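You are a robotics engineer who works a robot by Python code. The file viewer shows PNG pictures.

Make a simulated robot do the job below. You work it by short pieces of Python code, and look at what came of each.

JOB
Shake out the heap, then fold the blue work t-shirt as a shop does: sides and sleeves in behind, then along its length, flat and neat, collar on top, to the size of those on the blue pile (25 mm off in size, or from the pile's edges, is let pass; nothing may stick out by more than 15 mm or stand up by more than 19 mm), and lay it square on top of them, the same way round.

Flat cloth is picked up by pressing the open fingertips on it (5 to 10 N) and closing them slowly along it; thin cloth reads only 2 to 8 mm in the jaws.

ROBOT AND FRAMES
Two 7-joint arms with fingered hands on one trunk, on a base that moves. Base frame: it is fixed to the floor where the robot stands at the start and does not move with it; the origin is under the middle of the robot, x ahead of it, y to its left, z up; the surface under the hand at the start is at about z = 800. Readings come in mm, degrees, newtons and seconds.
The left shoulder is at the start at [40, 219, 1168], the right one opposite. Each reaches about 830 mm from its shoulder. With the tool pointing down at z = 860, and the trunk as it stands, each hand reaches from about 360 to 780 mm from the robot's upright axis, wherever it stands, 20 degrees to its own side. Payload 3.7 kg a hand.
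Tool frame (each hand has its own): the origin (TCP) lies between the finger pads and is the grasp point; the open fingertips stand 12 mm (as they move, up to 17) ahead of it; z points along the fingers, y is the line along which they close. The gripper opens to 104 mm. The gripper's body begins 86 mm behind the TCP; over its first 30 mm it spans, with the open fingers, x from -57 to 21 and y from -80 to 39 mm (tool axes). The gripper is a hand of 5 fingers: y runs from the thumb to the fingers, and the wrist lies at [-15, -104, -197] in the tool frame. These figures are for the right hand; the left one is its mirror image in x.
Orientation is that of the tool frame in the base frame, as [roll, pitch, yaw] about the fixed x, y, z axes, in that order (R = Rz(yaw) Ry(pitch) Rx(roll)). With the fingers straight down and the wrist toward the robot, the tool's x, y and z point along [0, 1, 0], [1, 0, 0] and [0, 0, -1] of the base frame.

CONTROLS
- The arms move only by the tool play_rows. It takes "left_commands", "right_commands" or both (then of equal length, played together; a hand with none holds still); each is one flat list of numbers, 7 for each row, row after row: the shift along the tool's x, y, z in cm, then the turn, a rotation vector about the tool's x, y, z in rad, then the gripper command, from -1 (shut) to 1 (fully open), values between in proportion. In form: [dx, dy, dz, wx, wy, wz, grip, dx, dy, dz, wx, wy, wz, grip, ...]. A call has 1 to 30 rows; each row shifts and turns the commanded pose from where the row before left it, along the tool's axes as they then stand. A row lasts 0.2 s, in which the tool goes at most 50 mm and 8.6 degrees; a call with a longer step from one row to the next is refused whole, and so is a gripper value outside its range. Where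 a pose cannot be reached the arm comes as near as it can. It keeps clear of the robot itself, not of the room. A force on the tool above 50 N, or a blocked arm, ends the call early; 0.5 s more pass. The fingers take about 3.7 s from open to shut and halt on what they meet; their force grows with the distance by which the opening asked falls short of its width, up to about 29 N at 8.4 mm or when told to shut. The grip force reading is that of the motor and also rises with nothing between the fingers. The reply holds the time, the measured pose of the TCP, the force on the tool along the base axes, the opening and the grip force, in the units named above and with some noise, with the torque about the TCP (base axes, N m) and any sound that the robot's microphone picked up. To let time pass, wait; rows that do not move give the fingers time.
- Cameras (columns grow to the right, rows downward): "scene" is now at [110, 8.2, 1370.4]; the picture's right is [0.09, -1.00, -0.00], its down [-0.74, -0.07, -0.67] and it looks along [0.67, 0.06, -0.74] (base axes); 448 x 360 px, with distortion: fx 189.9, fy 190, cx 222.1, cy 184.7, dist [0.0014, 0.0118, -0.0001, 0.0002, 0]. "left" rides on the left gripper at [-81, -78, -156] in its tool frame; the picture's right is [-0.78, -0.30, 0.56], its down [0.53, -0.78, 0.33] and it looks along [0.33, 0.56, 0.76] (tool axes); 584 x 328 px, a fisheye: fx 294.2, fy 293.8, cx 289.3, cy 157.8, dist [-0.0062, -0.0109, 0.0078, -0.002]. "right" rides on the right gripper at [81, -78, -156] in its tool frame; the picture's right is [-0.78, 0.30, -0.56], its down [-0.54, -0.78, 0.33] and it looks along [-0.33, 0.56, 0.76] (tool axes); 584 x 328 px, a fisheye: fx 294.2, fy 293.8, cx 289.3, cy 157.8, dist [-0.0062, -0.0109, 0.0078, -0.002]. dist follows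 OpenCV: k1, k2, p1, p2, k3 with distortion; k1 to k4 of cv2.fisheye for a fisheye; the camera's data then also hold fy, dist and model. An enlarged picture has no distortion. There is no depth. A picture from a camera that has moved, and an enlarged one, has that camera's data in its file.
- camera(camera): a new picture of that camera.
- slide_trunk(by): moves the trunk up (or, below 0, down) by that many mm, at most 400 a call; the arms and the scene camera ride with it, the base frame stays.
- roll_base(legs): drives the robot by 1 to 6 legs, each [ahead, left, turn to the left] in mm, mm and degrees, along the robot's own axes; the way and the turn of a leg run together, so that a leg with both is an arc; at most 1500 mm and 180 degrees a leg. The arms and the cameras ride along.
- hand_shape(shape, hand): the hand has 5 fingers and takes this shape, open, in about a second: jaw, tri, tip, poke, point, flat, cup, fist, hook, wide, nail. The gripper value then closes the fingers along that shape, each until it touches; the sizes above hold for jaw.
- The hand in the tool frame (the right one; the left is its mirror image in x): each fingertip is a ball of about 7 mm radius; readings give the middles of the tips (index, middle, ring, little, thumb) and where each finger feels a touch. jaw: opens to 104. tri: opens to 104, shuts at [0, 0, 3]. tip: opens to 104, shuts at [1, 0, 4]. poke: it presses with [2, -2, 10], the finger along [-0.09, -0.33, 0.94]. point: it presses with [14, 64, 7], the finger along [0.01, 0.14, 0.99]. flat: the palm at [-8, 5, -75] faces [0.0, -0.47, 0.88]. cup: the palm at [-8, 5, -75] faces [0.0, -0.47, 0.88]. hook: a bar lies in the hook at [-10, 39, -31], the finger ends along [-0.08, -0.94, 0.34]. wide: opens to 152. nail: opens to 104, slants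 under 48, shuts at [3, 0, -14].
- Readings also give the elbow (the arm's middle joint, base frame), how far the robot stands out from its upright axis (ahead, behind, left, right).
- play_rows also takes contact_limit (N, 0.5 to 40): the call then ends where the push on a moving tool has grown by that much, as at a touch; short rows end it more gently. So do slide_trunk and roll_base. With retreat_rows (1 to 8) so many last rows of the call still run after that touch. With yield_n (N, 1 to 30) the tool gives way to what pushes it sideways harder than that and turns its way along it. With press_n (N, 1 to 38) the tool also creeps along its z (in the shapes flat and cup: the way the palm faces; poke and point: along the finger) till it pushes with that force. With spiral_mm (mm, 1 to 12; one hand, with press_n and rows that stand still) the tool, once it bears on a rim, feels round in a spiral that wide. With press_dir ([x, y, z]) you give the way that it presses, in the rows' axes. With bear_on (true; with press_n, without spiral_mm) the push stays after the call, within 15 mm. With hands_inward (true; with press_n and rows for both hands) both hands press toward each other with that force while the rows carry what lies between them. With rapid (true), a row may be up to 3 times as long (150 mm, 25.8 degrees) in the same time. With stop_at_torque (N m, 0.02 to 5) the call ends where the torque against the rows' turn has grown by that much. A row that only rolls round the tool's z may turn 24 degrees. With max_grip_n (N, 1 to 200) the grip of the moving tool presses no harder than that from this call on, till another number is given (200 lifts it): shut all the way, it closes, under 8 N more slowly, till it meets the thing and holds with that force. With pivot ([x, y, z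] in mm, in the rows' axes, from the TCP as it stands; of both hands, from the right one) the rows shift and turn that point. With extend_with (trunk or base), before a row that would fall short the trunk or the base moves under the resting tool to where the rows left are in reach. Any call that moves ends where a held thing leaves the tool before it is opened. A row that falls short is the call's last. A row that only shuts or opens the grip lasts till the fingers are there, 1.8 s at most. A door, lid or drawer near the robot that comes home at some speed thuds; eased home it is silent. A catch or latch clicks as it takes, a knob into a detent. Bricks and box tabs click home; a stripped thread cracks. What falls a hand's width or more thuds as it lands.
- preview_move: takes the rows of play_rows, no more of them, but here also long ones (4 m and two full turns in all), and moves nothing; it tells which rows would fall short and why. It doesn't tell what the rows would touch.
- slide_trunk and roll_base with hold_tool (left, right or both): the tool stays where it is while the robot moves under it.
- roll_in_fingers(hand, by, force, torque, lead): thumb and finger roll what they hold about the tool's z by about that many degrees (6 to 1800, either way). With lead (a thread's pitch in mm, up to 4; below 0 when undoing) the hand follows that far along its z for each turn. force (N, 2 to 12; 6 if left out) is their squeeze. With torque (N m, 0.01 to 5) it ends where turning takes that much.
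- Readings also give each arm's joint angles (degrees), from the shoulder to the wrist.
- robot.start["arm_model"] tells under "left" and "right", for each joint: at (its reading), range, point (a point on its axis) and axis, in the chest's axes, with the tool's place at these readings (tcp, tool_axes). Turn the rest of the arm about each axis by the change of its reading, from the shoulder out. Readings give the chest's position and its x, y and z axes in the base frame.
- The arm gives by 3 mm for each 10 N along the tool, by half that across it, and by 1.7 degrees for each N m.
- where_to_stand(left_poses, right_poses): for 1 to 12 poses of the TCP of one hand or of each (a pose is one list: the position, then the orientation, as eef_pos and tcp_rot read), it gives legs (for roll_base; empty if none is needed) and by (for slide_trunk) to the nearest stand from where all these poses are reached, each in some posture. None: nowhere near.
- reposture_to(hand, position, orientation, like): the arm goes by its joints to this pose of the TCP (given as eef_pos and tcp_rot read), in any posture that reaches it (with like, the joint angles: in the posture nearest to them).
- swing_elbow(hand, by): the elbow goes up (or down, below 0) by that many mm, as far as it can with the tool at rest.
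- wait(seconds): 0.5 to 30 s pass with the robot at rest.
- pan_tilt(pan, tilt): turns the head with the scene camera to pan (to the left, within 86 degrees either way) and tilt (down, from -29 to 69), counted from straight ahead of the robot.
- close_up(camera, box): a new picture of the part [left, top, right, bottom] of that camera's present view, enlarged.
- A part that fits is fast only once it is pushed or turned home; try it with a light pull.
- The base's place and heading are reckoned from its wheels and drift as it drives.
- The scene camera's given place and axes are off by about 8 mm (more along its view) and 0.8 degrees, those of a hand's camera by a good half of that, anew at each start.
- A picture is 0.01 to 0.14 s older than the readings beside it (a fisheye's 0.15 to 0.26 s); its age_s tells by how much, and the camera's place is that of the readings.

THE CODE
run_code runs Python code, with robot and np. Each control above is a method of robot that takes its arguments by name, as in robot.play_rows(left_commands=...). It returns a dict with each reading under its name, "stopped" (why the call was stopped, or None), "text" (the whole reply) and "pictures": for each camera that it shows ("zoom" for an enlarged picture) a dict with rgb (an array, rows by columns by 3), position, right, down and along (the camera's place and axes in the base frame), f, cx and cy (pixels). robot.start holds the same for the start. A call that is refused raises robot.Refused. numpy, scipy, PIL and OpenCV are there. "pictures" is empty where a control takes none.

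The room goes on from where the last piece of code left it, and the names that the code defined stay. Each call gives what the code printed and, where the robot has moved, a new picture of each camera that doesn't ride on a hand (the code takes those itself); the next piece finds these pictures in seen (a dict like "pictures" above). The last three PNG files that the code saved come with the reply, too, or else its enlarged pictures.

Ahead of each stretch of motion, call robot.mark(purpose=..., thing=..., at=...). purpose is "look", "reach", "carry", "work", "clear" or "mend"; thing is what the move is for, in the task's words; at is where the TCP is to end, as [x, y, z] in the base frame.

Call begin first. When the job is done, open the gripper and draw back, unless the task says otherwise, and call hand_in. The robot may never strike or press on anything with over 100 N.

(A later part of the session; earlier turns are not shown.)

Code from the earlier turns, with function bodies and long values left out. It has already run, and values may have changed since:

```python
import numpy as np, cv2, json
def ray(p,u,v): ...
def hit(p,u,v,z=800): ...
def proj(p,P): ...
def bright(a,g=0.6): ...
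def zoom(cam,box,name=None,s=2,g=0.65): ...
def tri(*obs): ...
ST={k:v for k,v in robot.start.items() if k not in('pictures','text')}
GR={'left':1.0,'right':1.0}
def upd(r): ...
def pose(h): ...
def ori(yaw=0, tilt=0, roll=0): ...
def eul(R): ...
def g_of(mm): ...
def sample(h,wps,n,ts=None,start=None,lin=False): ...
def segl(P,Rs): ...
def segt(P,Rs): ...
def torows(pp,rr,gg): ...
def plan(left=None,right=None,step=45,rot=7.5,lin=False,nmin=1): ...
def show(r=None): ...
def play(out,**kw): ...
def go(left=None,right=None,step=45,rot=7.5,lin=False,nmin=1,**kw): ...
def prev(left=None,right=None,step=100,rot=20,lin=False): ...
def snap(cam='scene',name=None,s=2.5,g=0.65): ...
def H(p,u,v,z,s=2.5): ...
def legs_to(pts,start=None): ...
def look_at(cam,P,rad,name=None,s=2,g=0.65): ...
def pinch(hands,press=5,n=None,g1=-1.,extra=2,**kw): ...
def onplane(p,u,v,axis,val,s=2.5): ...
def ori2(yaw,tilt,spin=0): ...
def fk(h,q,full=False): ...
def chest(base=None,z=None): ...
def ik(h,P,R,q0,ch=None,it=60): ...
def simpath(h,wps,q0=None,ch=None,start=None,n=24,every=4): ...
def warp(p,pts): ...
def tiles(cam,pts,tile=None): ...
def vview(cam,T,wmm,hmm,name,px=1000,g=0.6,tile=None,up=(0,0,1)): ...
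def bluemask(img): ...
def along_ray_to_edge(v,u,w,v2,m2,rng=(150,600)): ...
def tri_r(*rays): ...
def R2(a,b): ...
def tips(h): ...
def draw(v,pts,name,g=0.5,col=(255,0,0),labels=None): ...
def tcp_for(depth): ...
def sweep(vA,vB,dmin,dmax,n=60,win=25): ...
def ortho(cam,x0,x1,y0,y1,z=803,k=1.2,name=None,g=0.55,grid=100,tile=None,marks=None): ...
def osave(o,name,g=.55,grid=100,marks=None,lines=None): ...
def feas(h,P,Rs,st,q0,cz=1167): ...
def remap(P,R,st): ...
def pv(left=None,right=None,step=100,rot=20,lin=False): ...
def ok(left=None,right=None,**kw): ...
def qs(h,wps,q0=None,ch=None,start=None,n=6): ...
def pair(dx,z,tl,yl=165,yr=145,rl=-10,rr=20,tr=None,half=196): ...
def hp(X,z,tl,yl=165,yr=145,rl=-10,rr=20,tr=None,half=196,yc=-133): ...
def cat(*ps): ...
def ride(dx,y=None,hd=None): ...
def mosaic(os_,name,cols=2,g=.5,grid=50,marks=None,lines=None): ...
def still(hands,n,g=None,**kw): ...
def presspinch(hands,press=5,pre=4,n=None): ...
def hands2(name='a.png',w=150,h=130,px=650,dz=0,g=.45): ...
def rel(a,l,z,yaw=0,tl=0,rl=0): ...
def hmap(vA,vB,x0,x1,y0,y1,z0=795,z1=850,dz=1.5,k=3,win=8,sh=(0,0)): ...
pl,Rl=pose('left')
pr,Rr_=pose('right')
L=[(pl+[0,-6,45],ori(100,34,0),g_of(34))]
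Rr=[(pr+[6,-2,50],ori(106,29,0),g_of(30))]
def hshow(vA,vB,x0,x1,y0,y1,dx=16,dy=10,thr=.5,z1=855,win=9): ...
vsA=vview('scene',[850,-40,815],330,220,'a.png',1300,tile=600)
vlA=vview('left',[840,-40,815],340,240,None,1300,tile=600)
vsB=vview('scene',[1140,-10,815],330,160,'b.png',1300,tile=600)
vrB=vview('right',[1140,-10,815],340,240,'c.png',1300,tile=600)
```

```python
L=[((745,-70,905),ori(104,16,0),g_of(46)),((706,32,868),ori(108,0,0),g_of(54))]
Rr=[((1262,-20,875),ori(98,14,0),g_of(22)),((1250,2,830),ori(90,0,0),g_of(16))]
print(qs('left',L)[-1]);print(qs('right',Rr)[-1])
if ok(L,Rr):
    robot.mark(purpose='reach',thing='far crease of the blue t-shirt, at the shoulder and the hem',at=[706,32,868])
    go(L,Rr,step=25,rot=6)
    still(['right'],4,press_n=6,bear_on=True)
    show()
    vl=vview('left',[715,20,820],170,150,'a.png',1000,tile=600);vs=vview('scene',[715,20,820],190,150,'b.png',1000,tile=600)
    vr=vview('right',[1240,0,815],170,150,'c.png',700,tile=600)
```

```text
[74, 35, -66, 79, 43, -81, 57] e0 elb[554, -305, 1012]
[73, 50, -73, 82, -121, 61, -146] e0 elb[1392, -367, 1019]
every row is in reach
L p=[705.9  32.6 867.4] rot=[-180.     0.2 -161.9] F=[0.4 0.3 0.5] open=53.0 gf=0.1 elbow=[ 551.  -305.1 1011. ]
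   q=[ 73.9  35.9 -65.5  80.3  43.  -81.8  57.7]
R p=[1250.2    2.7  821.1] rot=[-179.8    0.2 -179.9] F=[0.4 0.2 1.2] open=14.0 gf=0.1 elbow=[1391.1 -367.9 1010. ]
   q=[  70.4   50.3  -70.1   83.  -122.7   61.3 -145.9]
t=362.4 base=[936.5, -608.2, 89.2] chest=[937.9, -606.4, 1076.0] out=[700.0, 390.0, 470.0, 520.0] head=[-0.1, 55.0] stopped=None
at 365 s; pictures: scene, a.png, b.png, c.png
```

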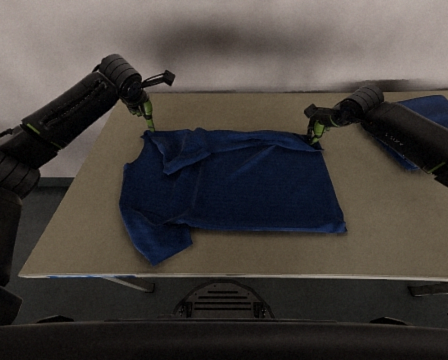

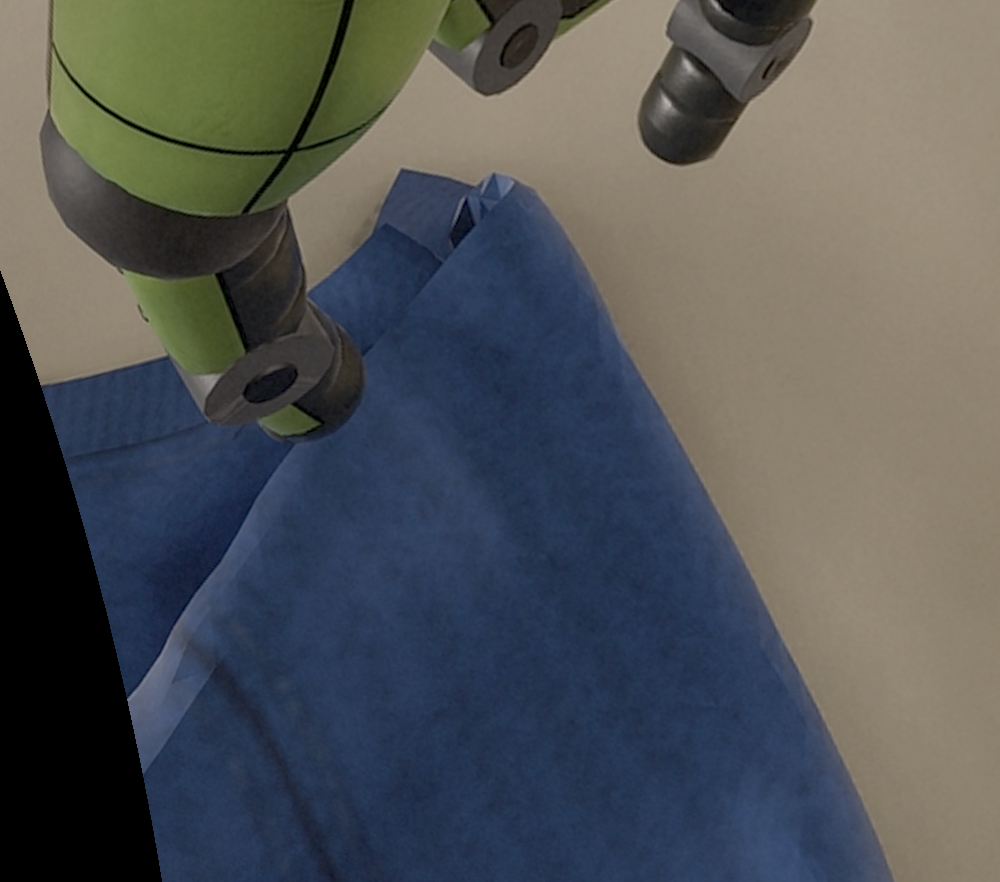

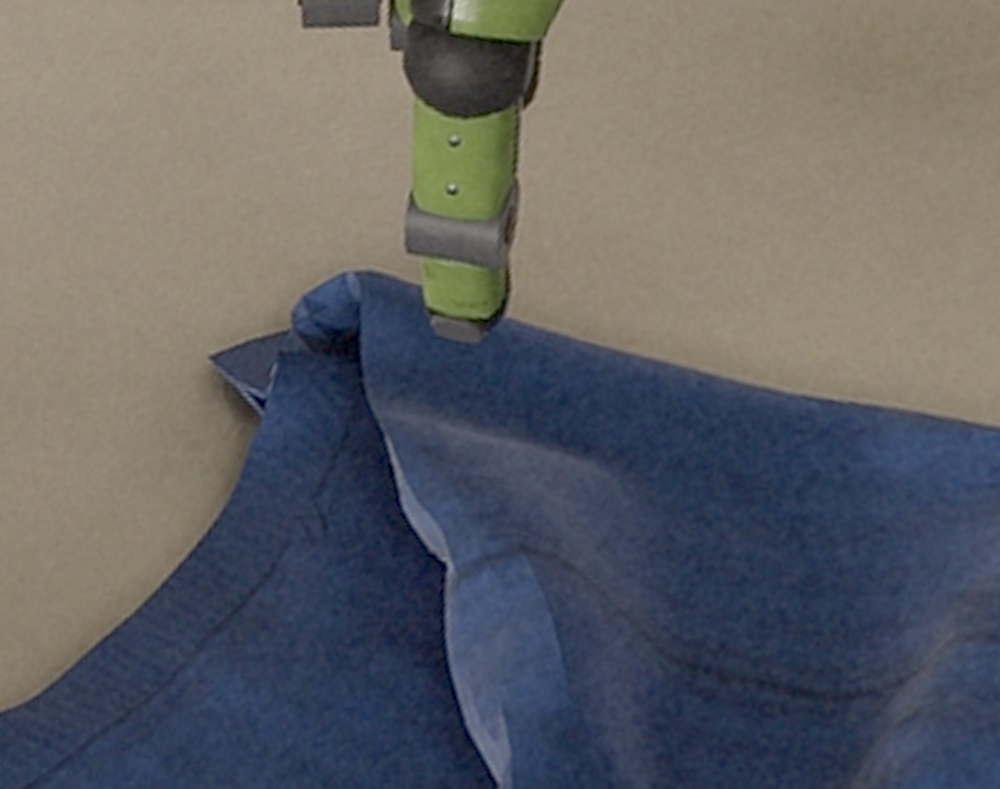

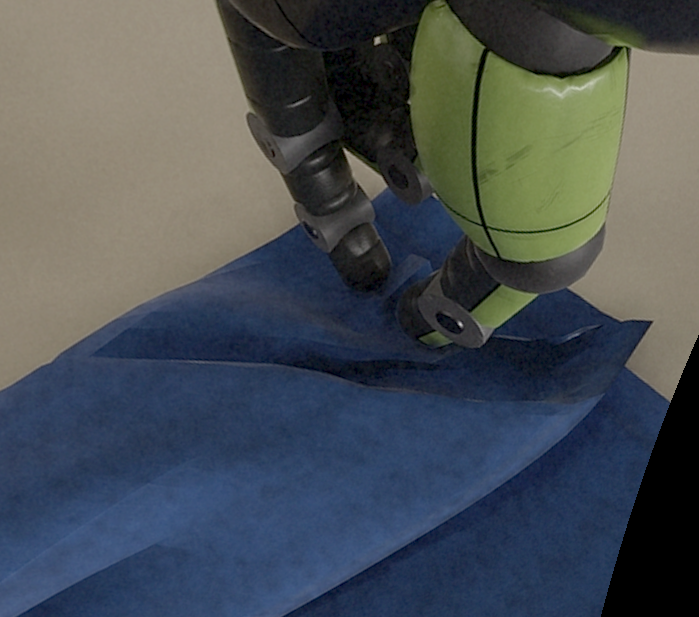

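```python
for n,a,b_ in [('necktip',(402,170),(210,357)),('band',(385,226),(283,352)),('looptop',(520,182),(355,272)),('shtip',(185,632),(450,568))]:
    X,e=tri((vl,*a),(vs,*b_));print(n,X.round(),e)
_=hshow(vl,vs,660,790,-50,70,dx=10,dy=8,win=8)
for uv in[(545,205),(600,295),(700,480),(800,690)]: print(uv,hit(vl,*uv,815).round())
for uv in[(480,222),(420,290),(365,350),(290,450),(230,550)]: print(uv,hit(vl,*uv,820).round())
robot.mark(purpose='work',thing='hem corner of the blue t-shirt',at=[1250,2,815])
r=still(['right'],6,press_n=6,bear_on=True)
show()
```

```text
necktip [648.  26. 807.] [2.2, 2.2]
band [670.  16. 821.] [2.1, 2.1]
looptop [673.  41. 825.] [2.7, 2.7]
shtip [730. -38. 827.] [0.3, 0.3]
(0.359, 3, -3)
       660  670  680  690  700  710  720  730  740  750  760  770  780
   70    4    .    .    .    .   -1    9    .    .    5    5    .    .
   62    .    .    .    .    .    .   16   16   15   15   16   17   19
   54    2    .    .   16    .   18   17   16   16   16   16   18   20
   46   22   24   24    8    .   18   17   16   16   16   16   18   20
   38   18    .    .    .    .    .   19   19    .    .    .   19   21
   30    .    .    .    .    .    .    6    .    .   17    .   18    .
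   22    .    .    .   27    .    .    .   17   16   15   40    .    .
   14    .    .    .   26    .   20   18   17   16    .   13    .    .
    6    8    .    .   25    .   20   19    .    .    .   14    .    .
   -2    .    .    .    .   19    .    .    .    .    .    .    .    .
  -10    .    .    .    .    .    .    .    .   36    .    .    .    .
  -18    .    .    .    .    .   25   25   33    .    .    .    .    .
  -26    .    .    .    .    .   25   25    .    .    .    .    .    .
  -34   -5   20   27    9    .   26   27   28    .    .    .    .    .
  -42   -2   -2    4    9   11    .    .    .    .   52    .    .    .
(545, 205) [670.  47. 815.]
(600, 295) [692.  49. 815.]
(700, 480) [732.  50. 815.]
(800, 690) [772.  49. 815.]
(480, 222) [672.  33. 820.]
(420, 290) [682.  18. 820.]
(365, 350) [690.   5. 820.]
(290, 450) [703. -14. 820.]
(230, 550) [717. -28. 820.]
L p=[705.5  32.4 867.7] rot=[-180.     0.2 -161.9] F=[0.2 0.5 0.5] open=53.0 gf=0.1 elbow=[ 551.  -305.  1009.9]
   q=[ 74.   35.8 -65.5  80.1  43.1 -81.8  57.7]
R p=[1249.2    3.   818.1] rot=[-179.9    0.1 -180. ] F=[ 0.6 -0.1  6.4] open=11.5 gf=0.5 elbow=[1391.1 -367.9 1008.9]
   q=[  70.1   50.1  -70.2   82.8 -123.    60.8 -145.8]
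t=366.8 base=[936.5, -608.2, 89.2] chest=[937.4, -607.1, 1075.9] out=[690.0, 390.0, 470.0, 520.0] head=[-0.1, 55.0] stopped=None
at 367 s; pictures: scene
```

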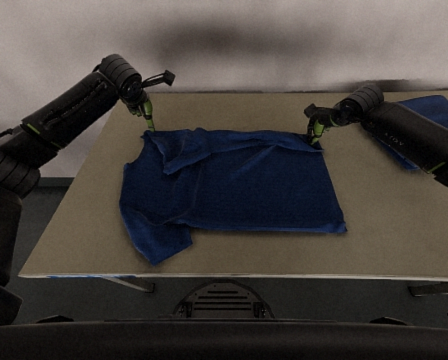

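```python
R=ori(105,0,0)
L=[((718,8,845),R,g_of(14)),((720,-2,819),R,g_of(6))]
if ok(L):
    robot.mark(purpose='work',thing='far shoulder of the blue t-shirt',at=[684,-14,814])
    go(L,step=8,nmin=9)
    d=R.inv().apply([-34,-12,0])/10/7
    rows=[[0,0,0,0,0,0,GR['left']]]*6+[[*d,0,0,0,GR['left']]]*7
    r=upd(robot.play_rows(left_commands=[float(x) for q in rows for x in q],press_n=3))
    show()
    o=ortho('scene',560,1360,-500,300,z=812,k=1.3,name='a.png',grid=50)
    vl=vview('left',[730,10,815],240,200,'b.png',1000,tile=600)
```

```text
every row is in reach
L p=[686.  -14.  813.9] rot=[ 180.     0.2 -165. ] F=[1.3 0.8 2.5] open=6.6 gf=0.1 elbow=[ 511.1 -345.1  983.1]
   q=[ 64.9  44.7 -65.2  92.4  40.9 -77.4  60.1]
R p=[1249.2    3.   818.1] rot=[-179.9    0.1 -179.9] F=[0.5 0.3 6.6] open=11.5 gf=0.8 elbow=[1390.1 -366.9 1008.8]
   q=[  70.1   50.   -70.2   82.6 -123.    60.7 -145.9]
t=372.3 base=[936.5, -608.2, 89.2] chest=[937.5, -607.7, 1075.9] out=[660.0, 390.0, 510.0, 520.0] head=[-0.1, 55.0] stopped=None
at 372 s; pictures: scene, a.png, b.png
```

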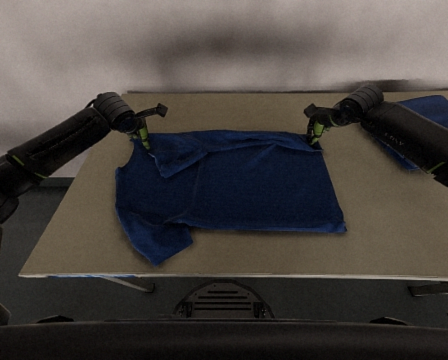

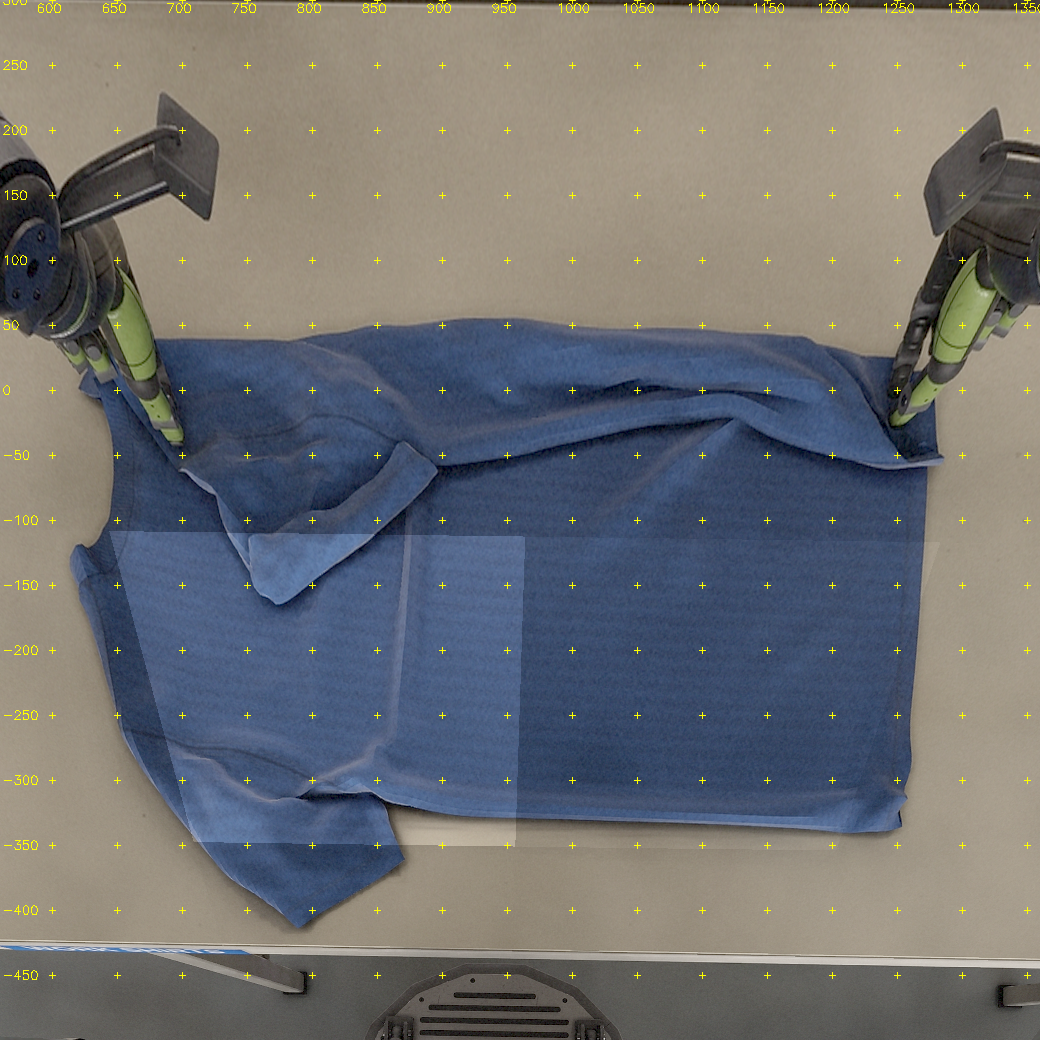

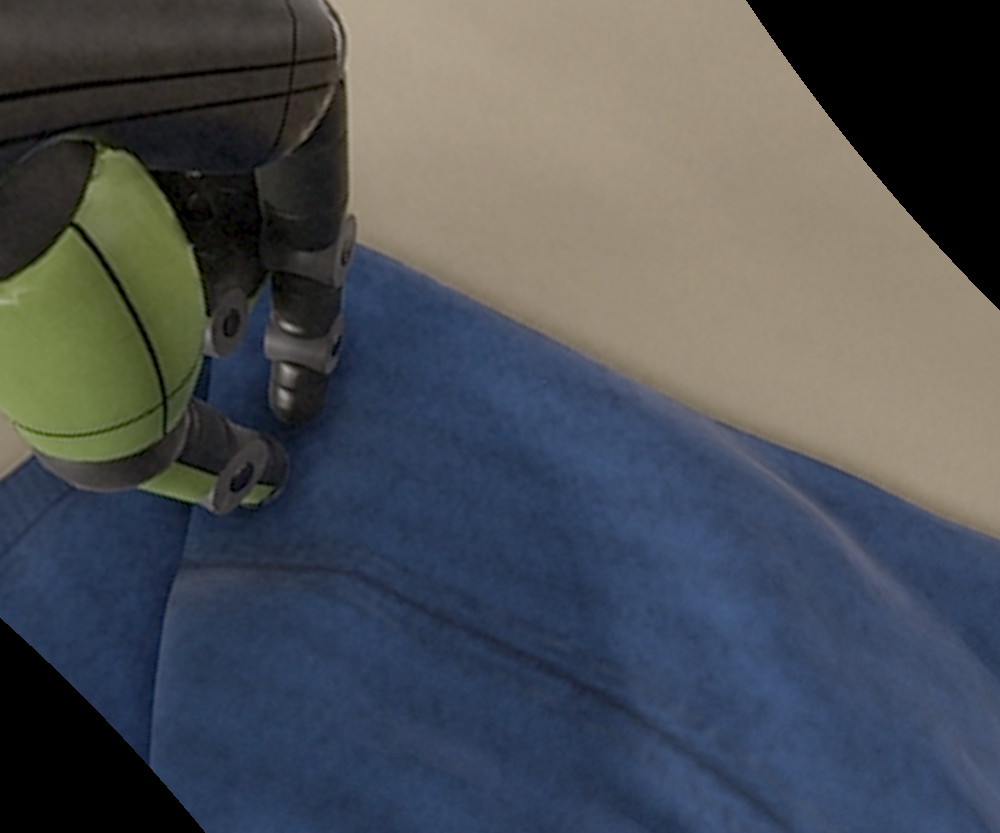

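```python
p,R=pose('left')
robot.mark(purpose='work',thing='far shoulder flap of the blue t-shirt',at=[681,16,815.5])
go(left=[(p+[0,0,1.8],R,GR['left'])],step=4)
still(['left'],2);print(ST['left_eef_pos'] if 'left_eef_pos' in ST else pose('left')[0]);show()
p,R=pose('left')
go(left=[(p+[-4,30,0],R,GR['left'])],step=6)
show()
o=ortho('scene',560,960,-250,150,z=812,k=2.4,name='a.png',grid=50)
vl=vview('left',[720,20,815],240,200,'b.png',1000,tile=600)
```

```text
[686.8, -13.8, 815.5]
L p=[686.8 -13.8 815.5] rot=[ 180.     0.1 -165. ] F=[0.3 0.7 0.8] open=6.5 gf=0.0 elbow=[ 512. -344.  983.]
   q=[ 65.   44.5 -65.2  92.5  40.9 -77.7  60.2]
R p=[1249.1    3.1  818.1] rot=[-179.9    0.2 -179.9] F=[1.  0.1 6.5] open=11.5 gf=0.6 elbow=[1390.9 -367.  1009. ]
   q=[  70.1   50.1  -70.3   82.7 -123.    60.8 -145.9]
t=374.3 base=[936.5, -608.2, 89.2] chest=[937.3, -607.4, 1075.9] out=[660.0, 390.0, 510.0, 520.0] head=[-0.1, 55.0] stopped=None
L p=[683.8  16.9 815.4] rot=[-179.9    0.1 -165.1] F=[0.1 0.2 1. ] open=5.6 gf=0.2 elbow=[ 528.8 -329.   984.1]
   q=[ 66.7  40.7 -64.9  83.7  41.4 -75.   55.8]
R p=[1249.1    3.1  818.1] rot=[-179.9    0.2 -179.9] F=[ 0.9 -0.1  6.9] open=11.5 gf=0.3 elbow=[1390.9 -367.  1009. ]
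   q=[  70.1   50.1  -70.2   82.7 -123.    60.8 -145.8]
t=375.9 base=[936.5, -608.2, 89.2] chest=[937.4, -607.4, 1075.9] out=[660.0, 390.0, 490.0, 520.0] head=[-0.1, 55.0] stopped=None
at 376 s; pictures: scene, a.png, b.png
```

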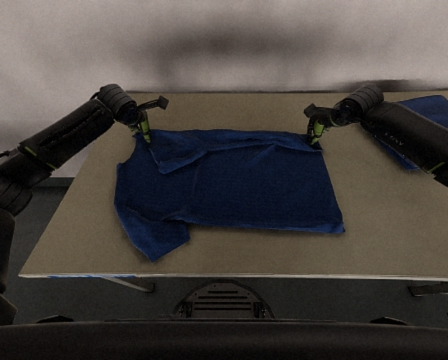

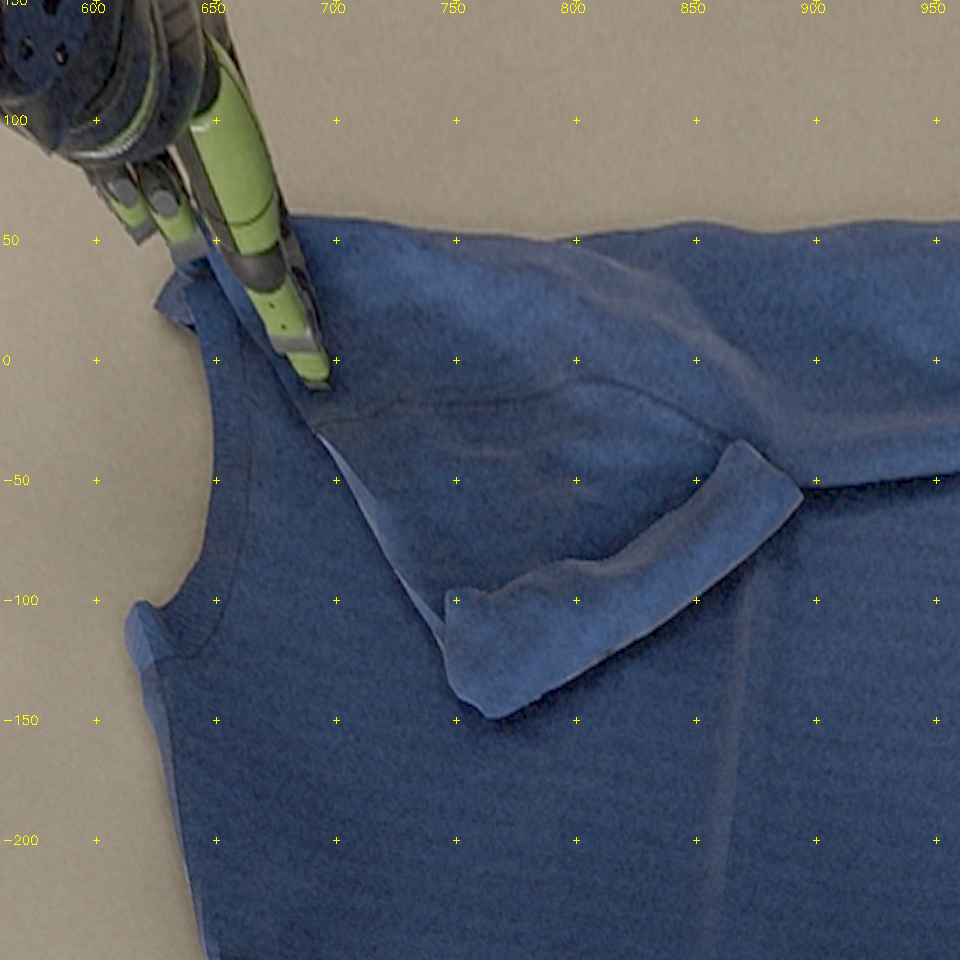

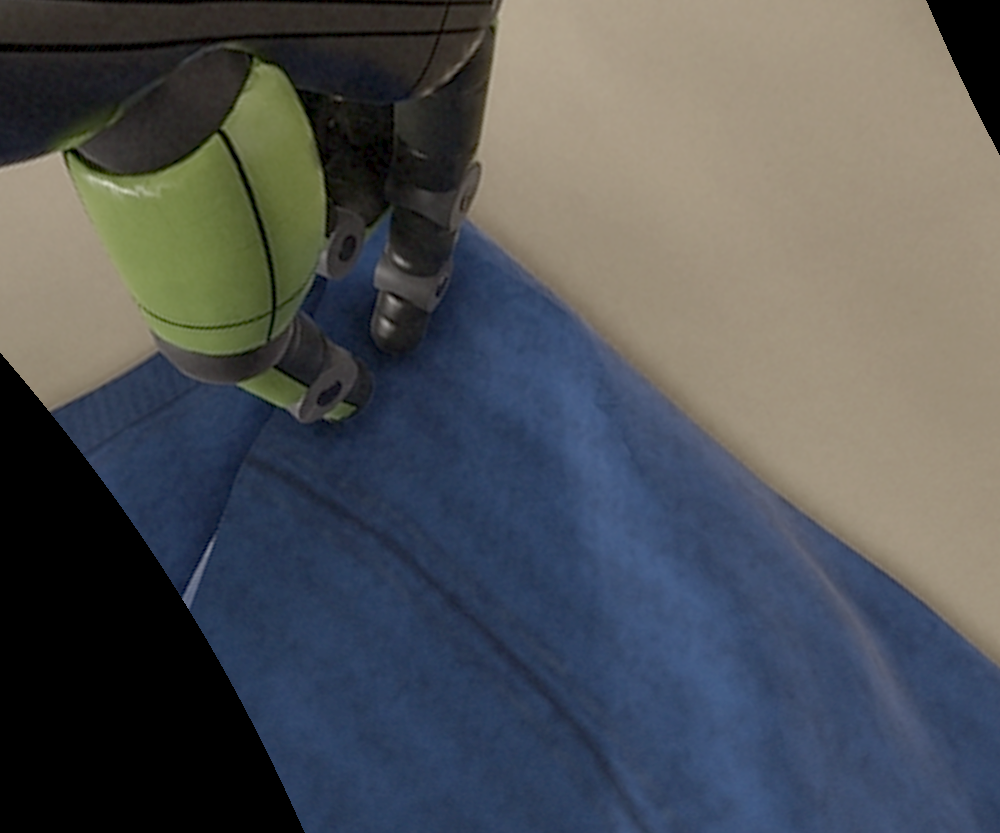

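```python
p,R=pose('left')
T0,I0,T1,I1=map(np.array,[(661.,-22),(681.,20),(660.,-41),(656.,50)])
def spread(T,I,z,dz=5.):
    d=I-T;n=np.linalg.norm(d);return (np.r_[(T+I)/2,z],ori(np.degrees(np.arctan2(d[1],d[0])),np.degrees(np.arcsin(dz/n)),0),g_of(n-14))
s0=spread(T0,I0,817)
L=[(p+[0,0,14],ori(98,2,0),GR['left']),(s0[0]+[0,0,14],s0[1],s0[2]),s0]
if ok(L):
    robot.mark(purpose='work',thing='far shoulder flap of the blue t-shirt',at=[658,4,812])
    go(L,step=10,rot=7,nmin=8)
    still(['left'],6,press_n=5,bear_on=True)
    show();print(tips('left').round(1));print([l for l in ST if 'touch' in l or 'feel' in l],[ST[l] for l in ST if 'touch' in l or 'feel' in l])
    o=ortho('scene',560,960,-250,150,z=812,k=2.4,name='a.png',grid=50)
    vl=vview('left',[680,0,815],180,150,'b.png',1000,tile=600)
```

```text
every row is in reach
L p=[670.4  -1.3 813.5] rot=[174.   -0.2 154.8] F=[0.2 0.  4.3] open=31.7 gf=0.0 elbow=[ 481.1 -374.9  989. ]
   q=[ 62.8  52.3 -62.9  84.8  69.9 -50.3   4.7]
R p=[1249.     3.   818.1] rot=[-180.     0.2 -179.9] F=[1.1 0.  6.6] open=11.5 gf=0.8 elbow=[1390.1 -367.  1007.9]
   q=[  70.1   50.   -70.2   82.5 -123.    60.8 -145.9]
t=384.9 base=[936.5, -608.2, 89.2] chest=[937.2, -608.0, 1075.5] out=[660.0, 390.0, 530.0, 520.0] head=[-0.1, 55.0] stopped=None
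[[679.8  19.6 812.2]
 [658.   -5.  859.6]
 [642.6  -1.9 867. ]
 [631.    1.4 874. ]
 [660.4 -22.2 807.3]]
['left_touch', 'right_touch'] [[[-9.5, 6.4, 10.7], None, None, None, None], [[7.1, 10.9, 12.2], None, None, None, None]]
at 385 s; pictures: scene, a.png, b.png
```

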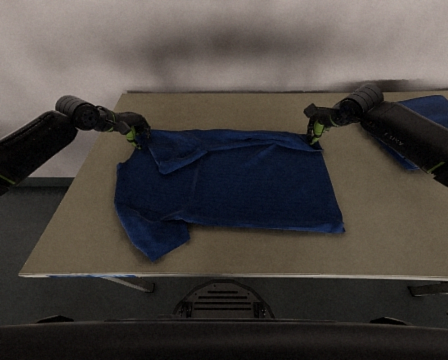

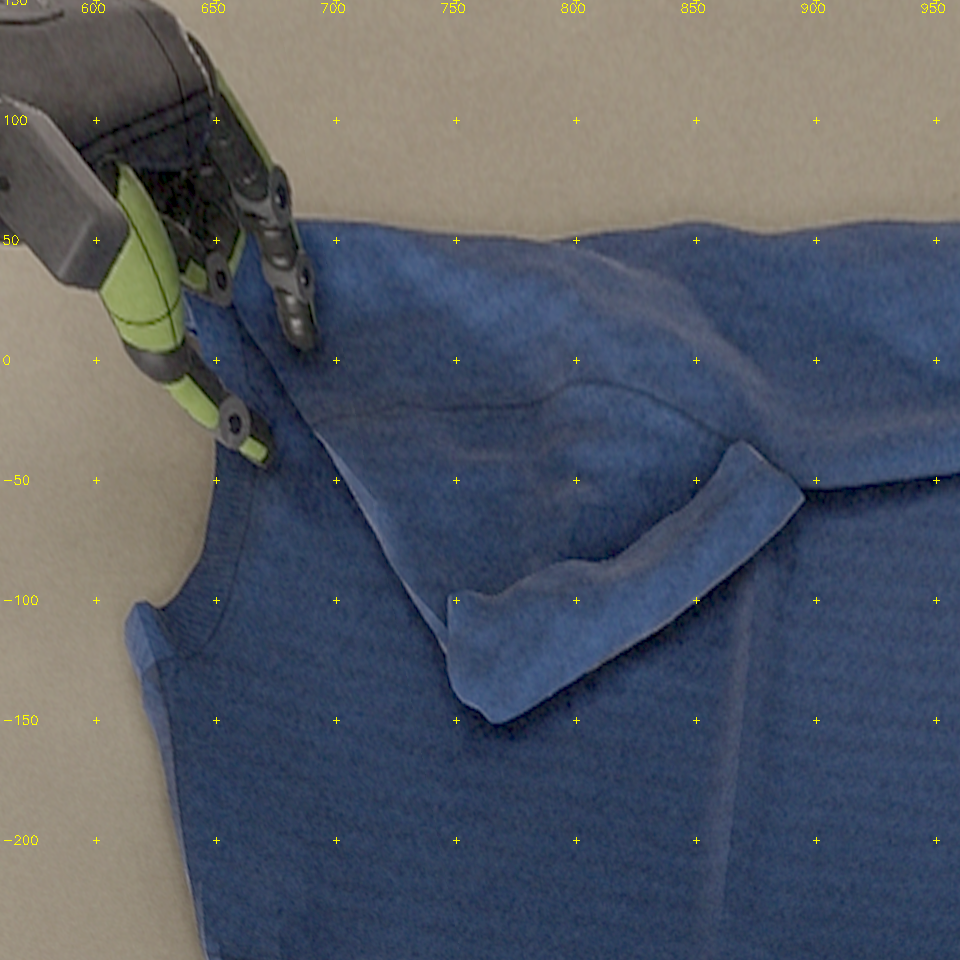

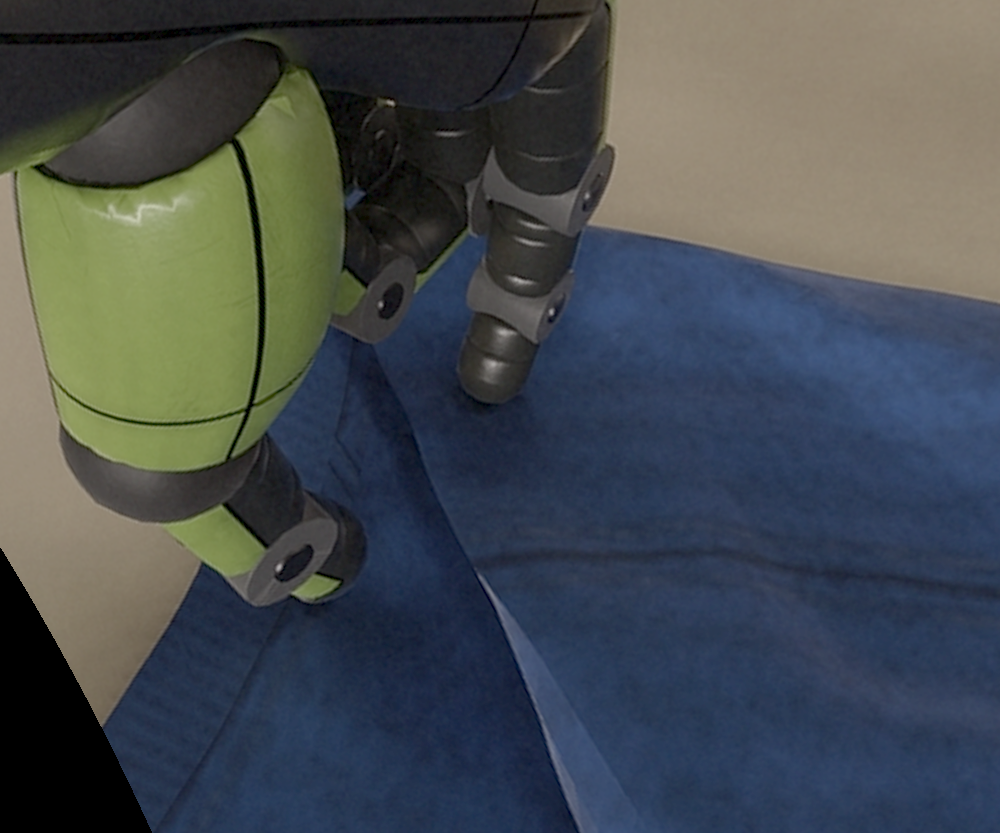

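```python
z=pose('left')[0][2]
s=spread(T0,I0,z,8.5)
go(left=[s],nmin=4,press_n=4.5,bear_on=True)
print(tips('left')[[0,4]].round(1),ST['left_touch'],ST['left_force'] if 'left_force' in ST else '');show()
```

```text
[[680.4  20.3 815.6]
 [661.2 -20.4 807.9]] [[-9.5, 6.4, 10.7], None, None, None, None] [-0.5, -0.4, 5.1]
L p=[670.8  -0.6 815.1] rot=[169.4   0.1 154.3] F=[-0.5 -0.4  5.1] open=32.2 gf=0.2 elbow=[ 473.2 -386.   984.9]
   q=[ 60.1  54.3 -61.7  86.8  70.  -44.7   4.1]
R p=[1249.     2.9  818.1] rot=[-179.9    0.2 -179.9] F=[1.1 0.  6.5] open=11.5 gf=0.6 elbow=[1390.1 -367.  1007.9]
   q=[  70.1   50.   -70.3   82.4 -122.9   60.8 -146. ]
t=386.2 base=[936.5, -608.2, 89.2] chest=[937.1, -608.5, 1075.7] out=[660.0, 390.0, 540.0, 520.0] head=[-0.1, 55.0] stopped=None
at 386 s; pictures: scene
```

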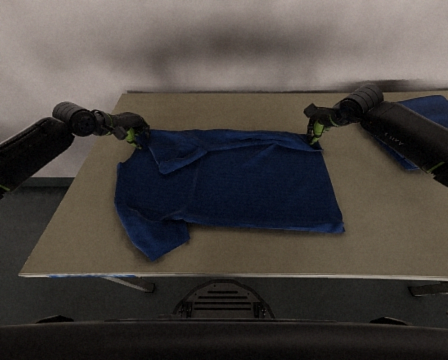

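```python
z=813.0
f=lambda a:spread(T0+(T1-T0)*a,I0+(I1-I0)*a,z,3.8)
r=go(left=[f(0),f(.25),f(.5)],nmin=10,press_n=5,bear_on=True)
print(tips('left')[[0,4]].round(1),r.get('left_touch'));show()
o=ortho('scene',560,960,-250,150,z=812,k=2.4,name='a.png',grid=50)
vl=vview('left',[680,0,815],180,150,'b.png',1000,tile=600)
```

```text
[[669.5  34.7 810.5]
 [661.  -34.1 807.8]] None
L p=[665.1   2.1 813. ] rot=[176.6   0.  173.1] F=[0.4 0.3 4.9] open=54.6 gf=14.0 elbow=[ 489.  -366.1  985.9]
   q=[ 63.2  50.  -63.2  87.9  52.9 -59.2  31.7]
R p=[1249.     2.9  818.2] rot=[-180.     0.2 -179.9] F=[1.  0.5 6.2] open=11.5 gf=0.6 elbow=[1390.1 -367.  1007.9]
   q=[  70.1   50.   -70.2   82.6 -123.    60.8 -145.9]
t=388.7 base=[936.5, -608.2, 89.2] chest=[937.3, -608.0, 1075.7] out=[660.0, 390.0, 530.0, 520.0] head=[-0.1, 55.0] stopped=None
at 389 s; pictures: scene, a.png, b.png
```

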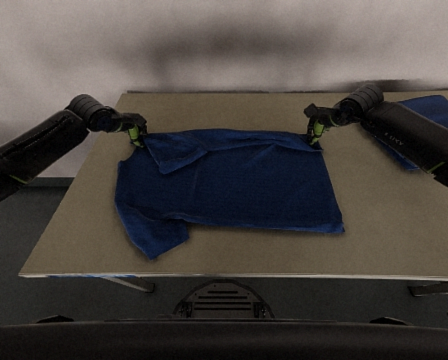

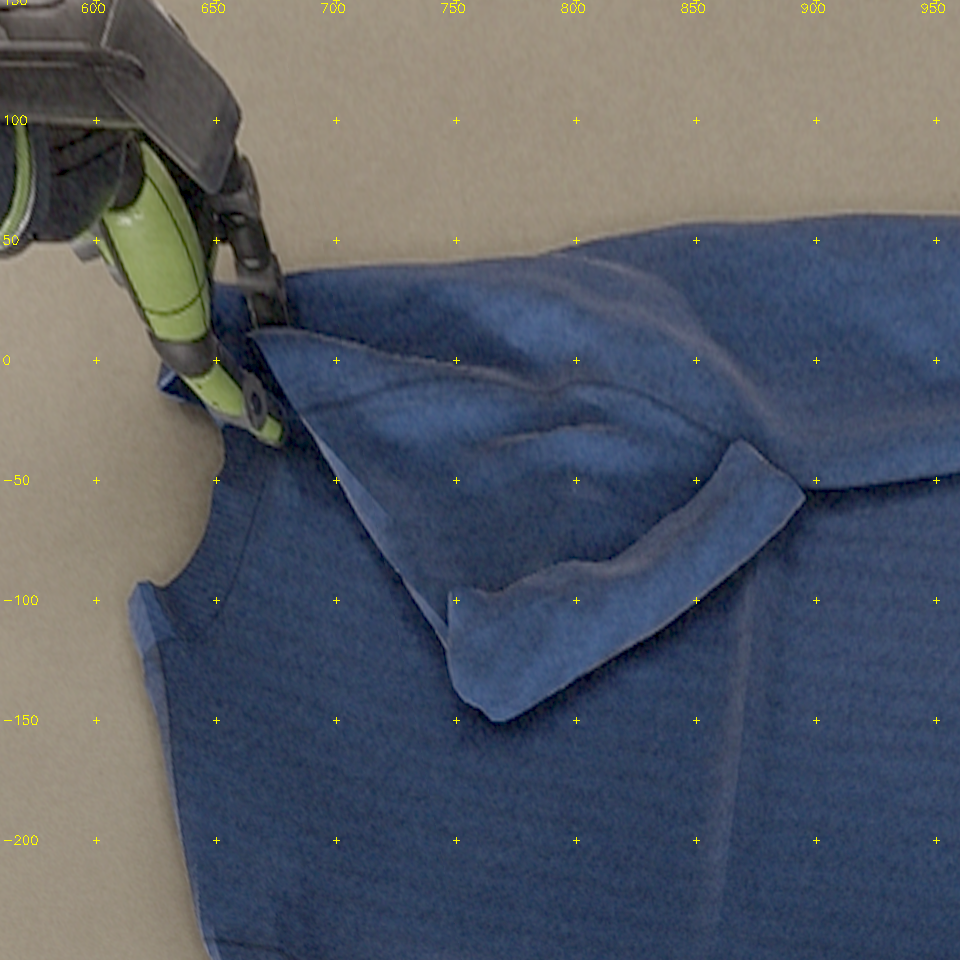

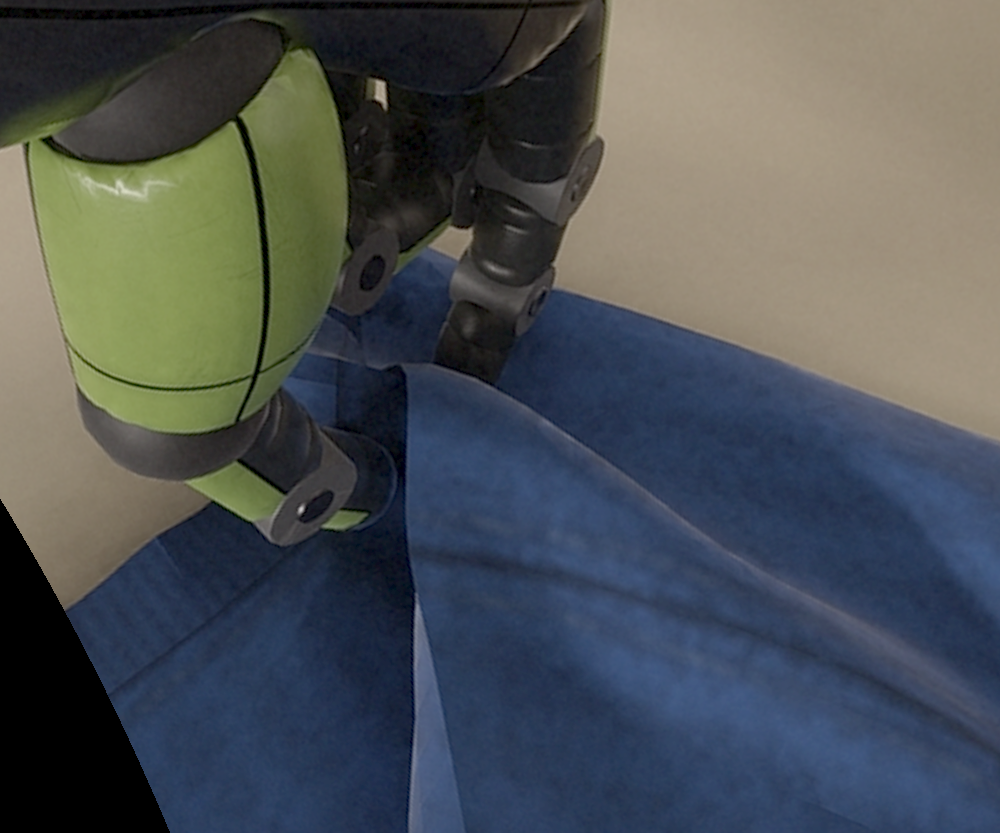

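```python
print(r['text']);print(GR)
r2=upd(robot.wait(seconds=0.5));print(r2['text'])
vl=vview('left',[680,0,815],180,150,'b.png',800,tile=600)
```

```text
time: 388.7
left_eef_pos: [665.1, 2.1, 813.0]
left_tcp_rot: [176.6, 0.0, 173.1]
left_force: [0.4, 0.3, 4.9]
left_still pressing with: 5
left_moment: [-0.31, 0.11, -0.01]
left_opening: 54.6
left_grasp_force: 14.0
left_shape: tip
left_fingertips: [[-0.5, 32.7, 4.4], [9.8, -3.8, -46.7], [25.1, -6.7, -54.4], [36.3, -8.6, -62.3], [-0.3, -36.7, 3.0]]
left_joint angles: [63.2, 50.0, -63.2, 87.9, 52.9, -59.2, 31.7]
left_elbow: [489.0, -366.1, 985.9]
right_eef_pos: [1249.0, 2.9, 818.2]
right_tcp_rot: [-180.0, 0.2, -179.9]
right_force: [1.0, 0.5, 6.2]
right_still pressing with: 6
right_moment: [-0.13, 0.07, 0.06]
right_opening: 11.5
right_grasp_force: 0.6
right_shape: tip
right_fingertips: [[1.2, 9.0, 3.1], [-9.7, -3.9, -49.0], [-24.7, -7.2, -57.0], [-36.0, -8.0, -62.8], [0.8, -12.7, 2.4]]
right_joint angles: [70.1, 50.0, -70.2, 82.6, -123.0, 60.8, -145.9]
right_elbow: [1390.1, -367.0, 1007.9]
left joints allow a turn about the tool's z of: [90.0, -130.0]
trunk travel left (down, up): [-314.0, 158.0]
robot x, y, heading: [936.5, -608.2, 89.2]
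stands out: [660.0, 390.0, 530.0, 520.0]
chest position: [937.3, -608.0, 1075.7]
chest axes: [[0.012, 0.9999, -0.0011], [-0.9999, 0.012, 0.0], [0.0, 0.0011, 1.0]]
head pan, tilt: [-0.1, 55.0]
{'left': 0.01883604746017986, 'right': -0.6923076923076923}
time: 389.9
left_eef_pos: [665.9, 2.0, 811.5]
left_tcp_rot: [176.3, 0.0, 173.0]
left_force: [0.2, 0.5, 5.6]
left_mean force: [0.89, 0.28, 5.14]
left_still pressing with: 5
left_moment: [-0.11, 0.01, -0.03]
left_opening: 26.0
left_grasp_force: 0.8
left_shape: tip
left_fingertips: [[-0.9, 18.2, 2.8], [9.3, -4.2, -52.0], [25.5, -7.6, -58.9], [37.0, -7.6, -65.9], [0.4, -17.7, 1.6]]
left_joint angles: [62.9, 50.1, -63.2, 88.1, 52.5, -58.7, 32.0]
left_elbow: [488.9, -366.0, 984.9]
right_eef_pos: [1249.1, 2.9, 818.2]
right_tcp_rot: [-180.0, 0.1, -179.9]
right_force: [1.0, 0.5, 6.3]
right_mean force: [0.67, 0.34, 6.2]
right_still pressing with: 6
right_moment: [-0.11, 0.1, 0.07]
right_opening: 11.5
right_grasp_force: 0.6
right_shape: tip
right_fingertips: [[1.2, 9.0, 3.1], [-9.7, -3.9, -49.0], [-24.7, -7.2, -57.0], [-36.0, -8.0, -62.8], [0.8, -12.7, 2.4]]
right_joint angles: [70.1, 50.0, -70.2, 82.6, -123.0, 60.8, -145.9]
right_elbow: [1390.1, -367.0, 1007.9]
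trunk travel left (down, up): [-314.0, 158.0]
robot x, y, heading: [936.5, -608.2, 89.2]
stands out: [660.0, 390.0, 530.0, 520.0]
chest position: [937.4, -608.2, 1075.7]
chest axes: [[0.012, 0.9999, -0.0009], [-0.9999, 0.012, 0.0001], [0.0001, 0.0009, 1.0]]
head pan, tilt: [-0.1, 55.0]
at 390 s; pictures: scene, b.png
```

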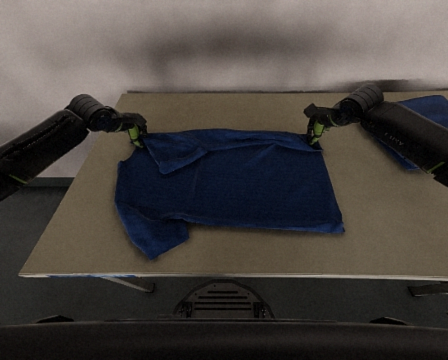

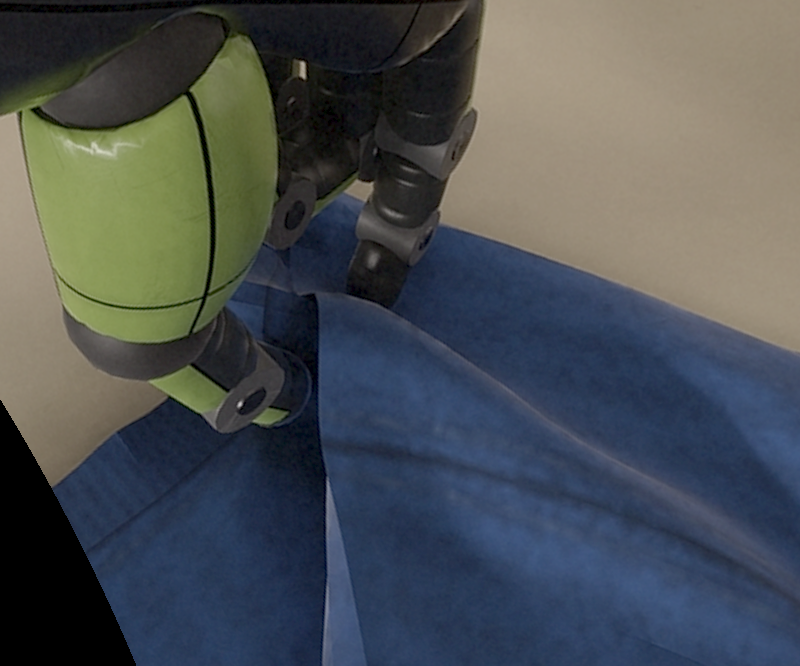

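```python
p,R=pose('left')
GR['left']=g_of(26)
robot.mark(purpose='mend',thing='far shoulder flap of the blue t-shirt',at=[665,2,812])
r=go(left=[(p+[0,0,0.8],R,g_of(54))],nmin=6)
print(r['left_opening'],r['left_grasp_force'],r['left_force'])
r=still(['left'],3)
print(r['left_opening'],r['left_grasp_force'],r['left_force'],tips('left')[[0,4]].round(1))
o=ortho('scene',560,960,-250,150,z=812,k=2.4,name='a.png',grid=50)
vl=vview('left',[680,0,815],180,150,'b.png',1000,tile=600)
```

```text
48.7 13.4 [-0.1, 0.2, 5.0]
27.5 1.3 [0.4, 0.4, 5.6] [[668.4  18.7 809.3]
 [663.9 -16.2 808.1]]
at 394 s; pictures: scene, a.png, b.png
```

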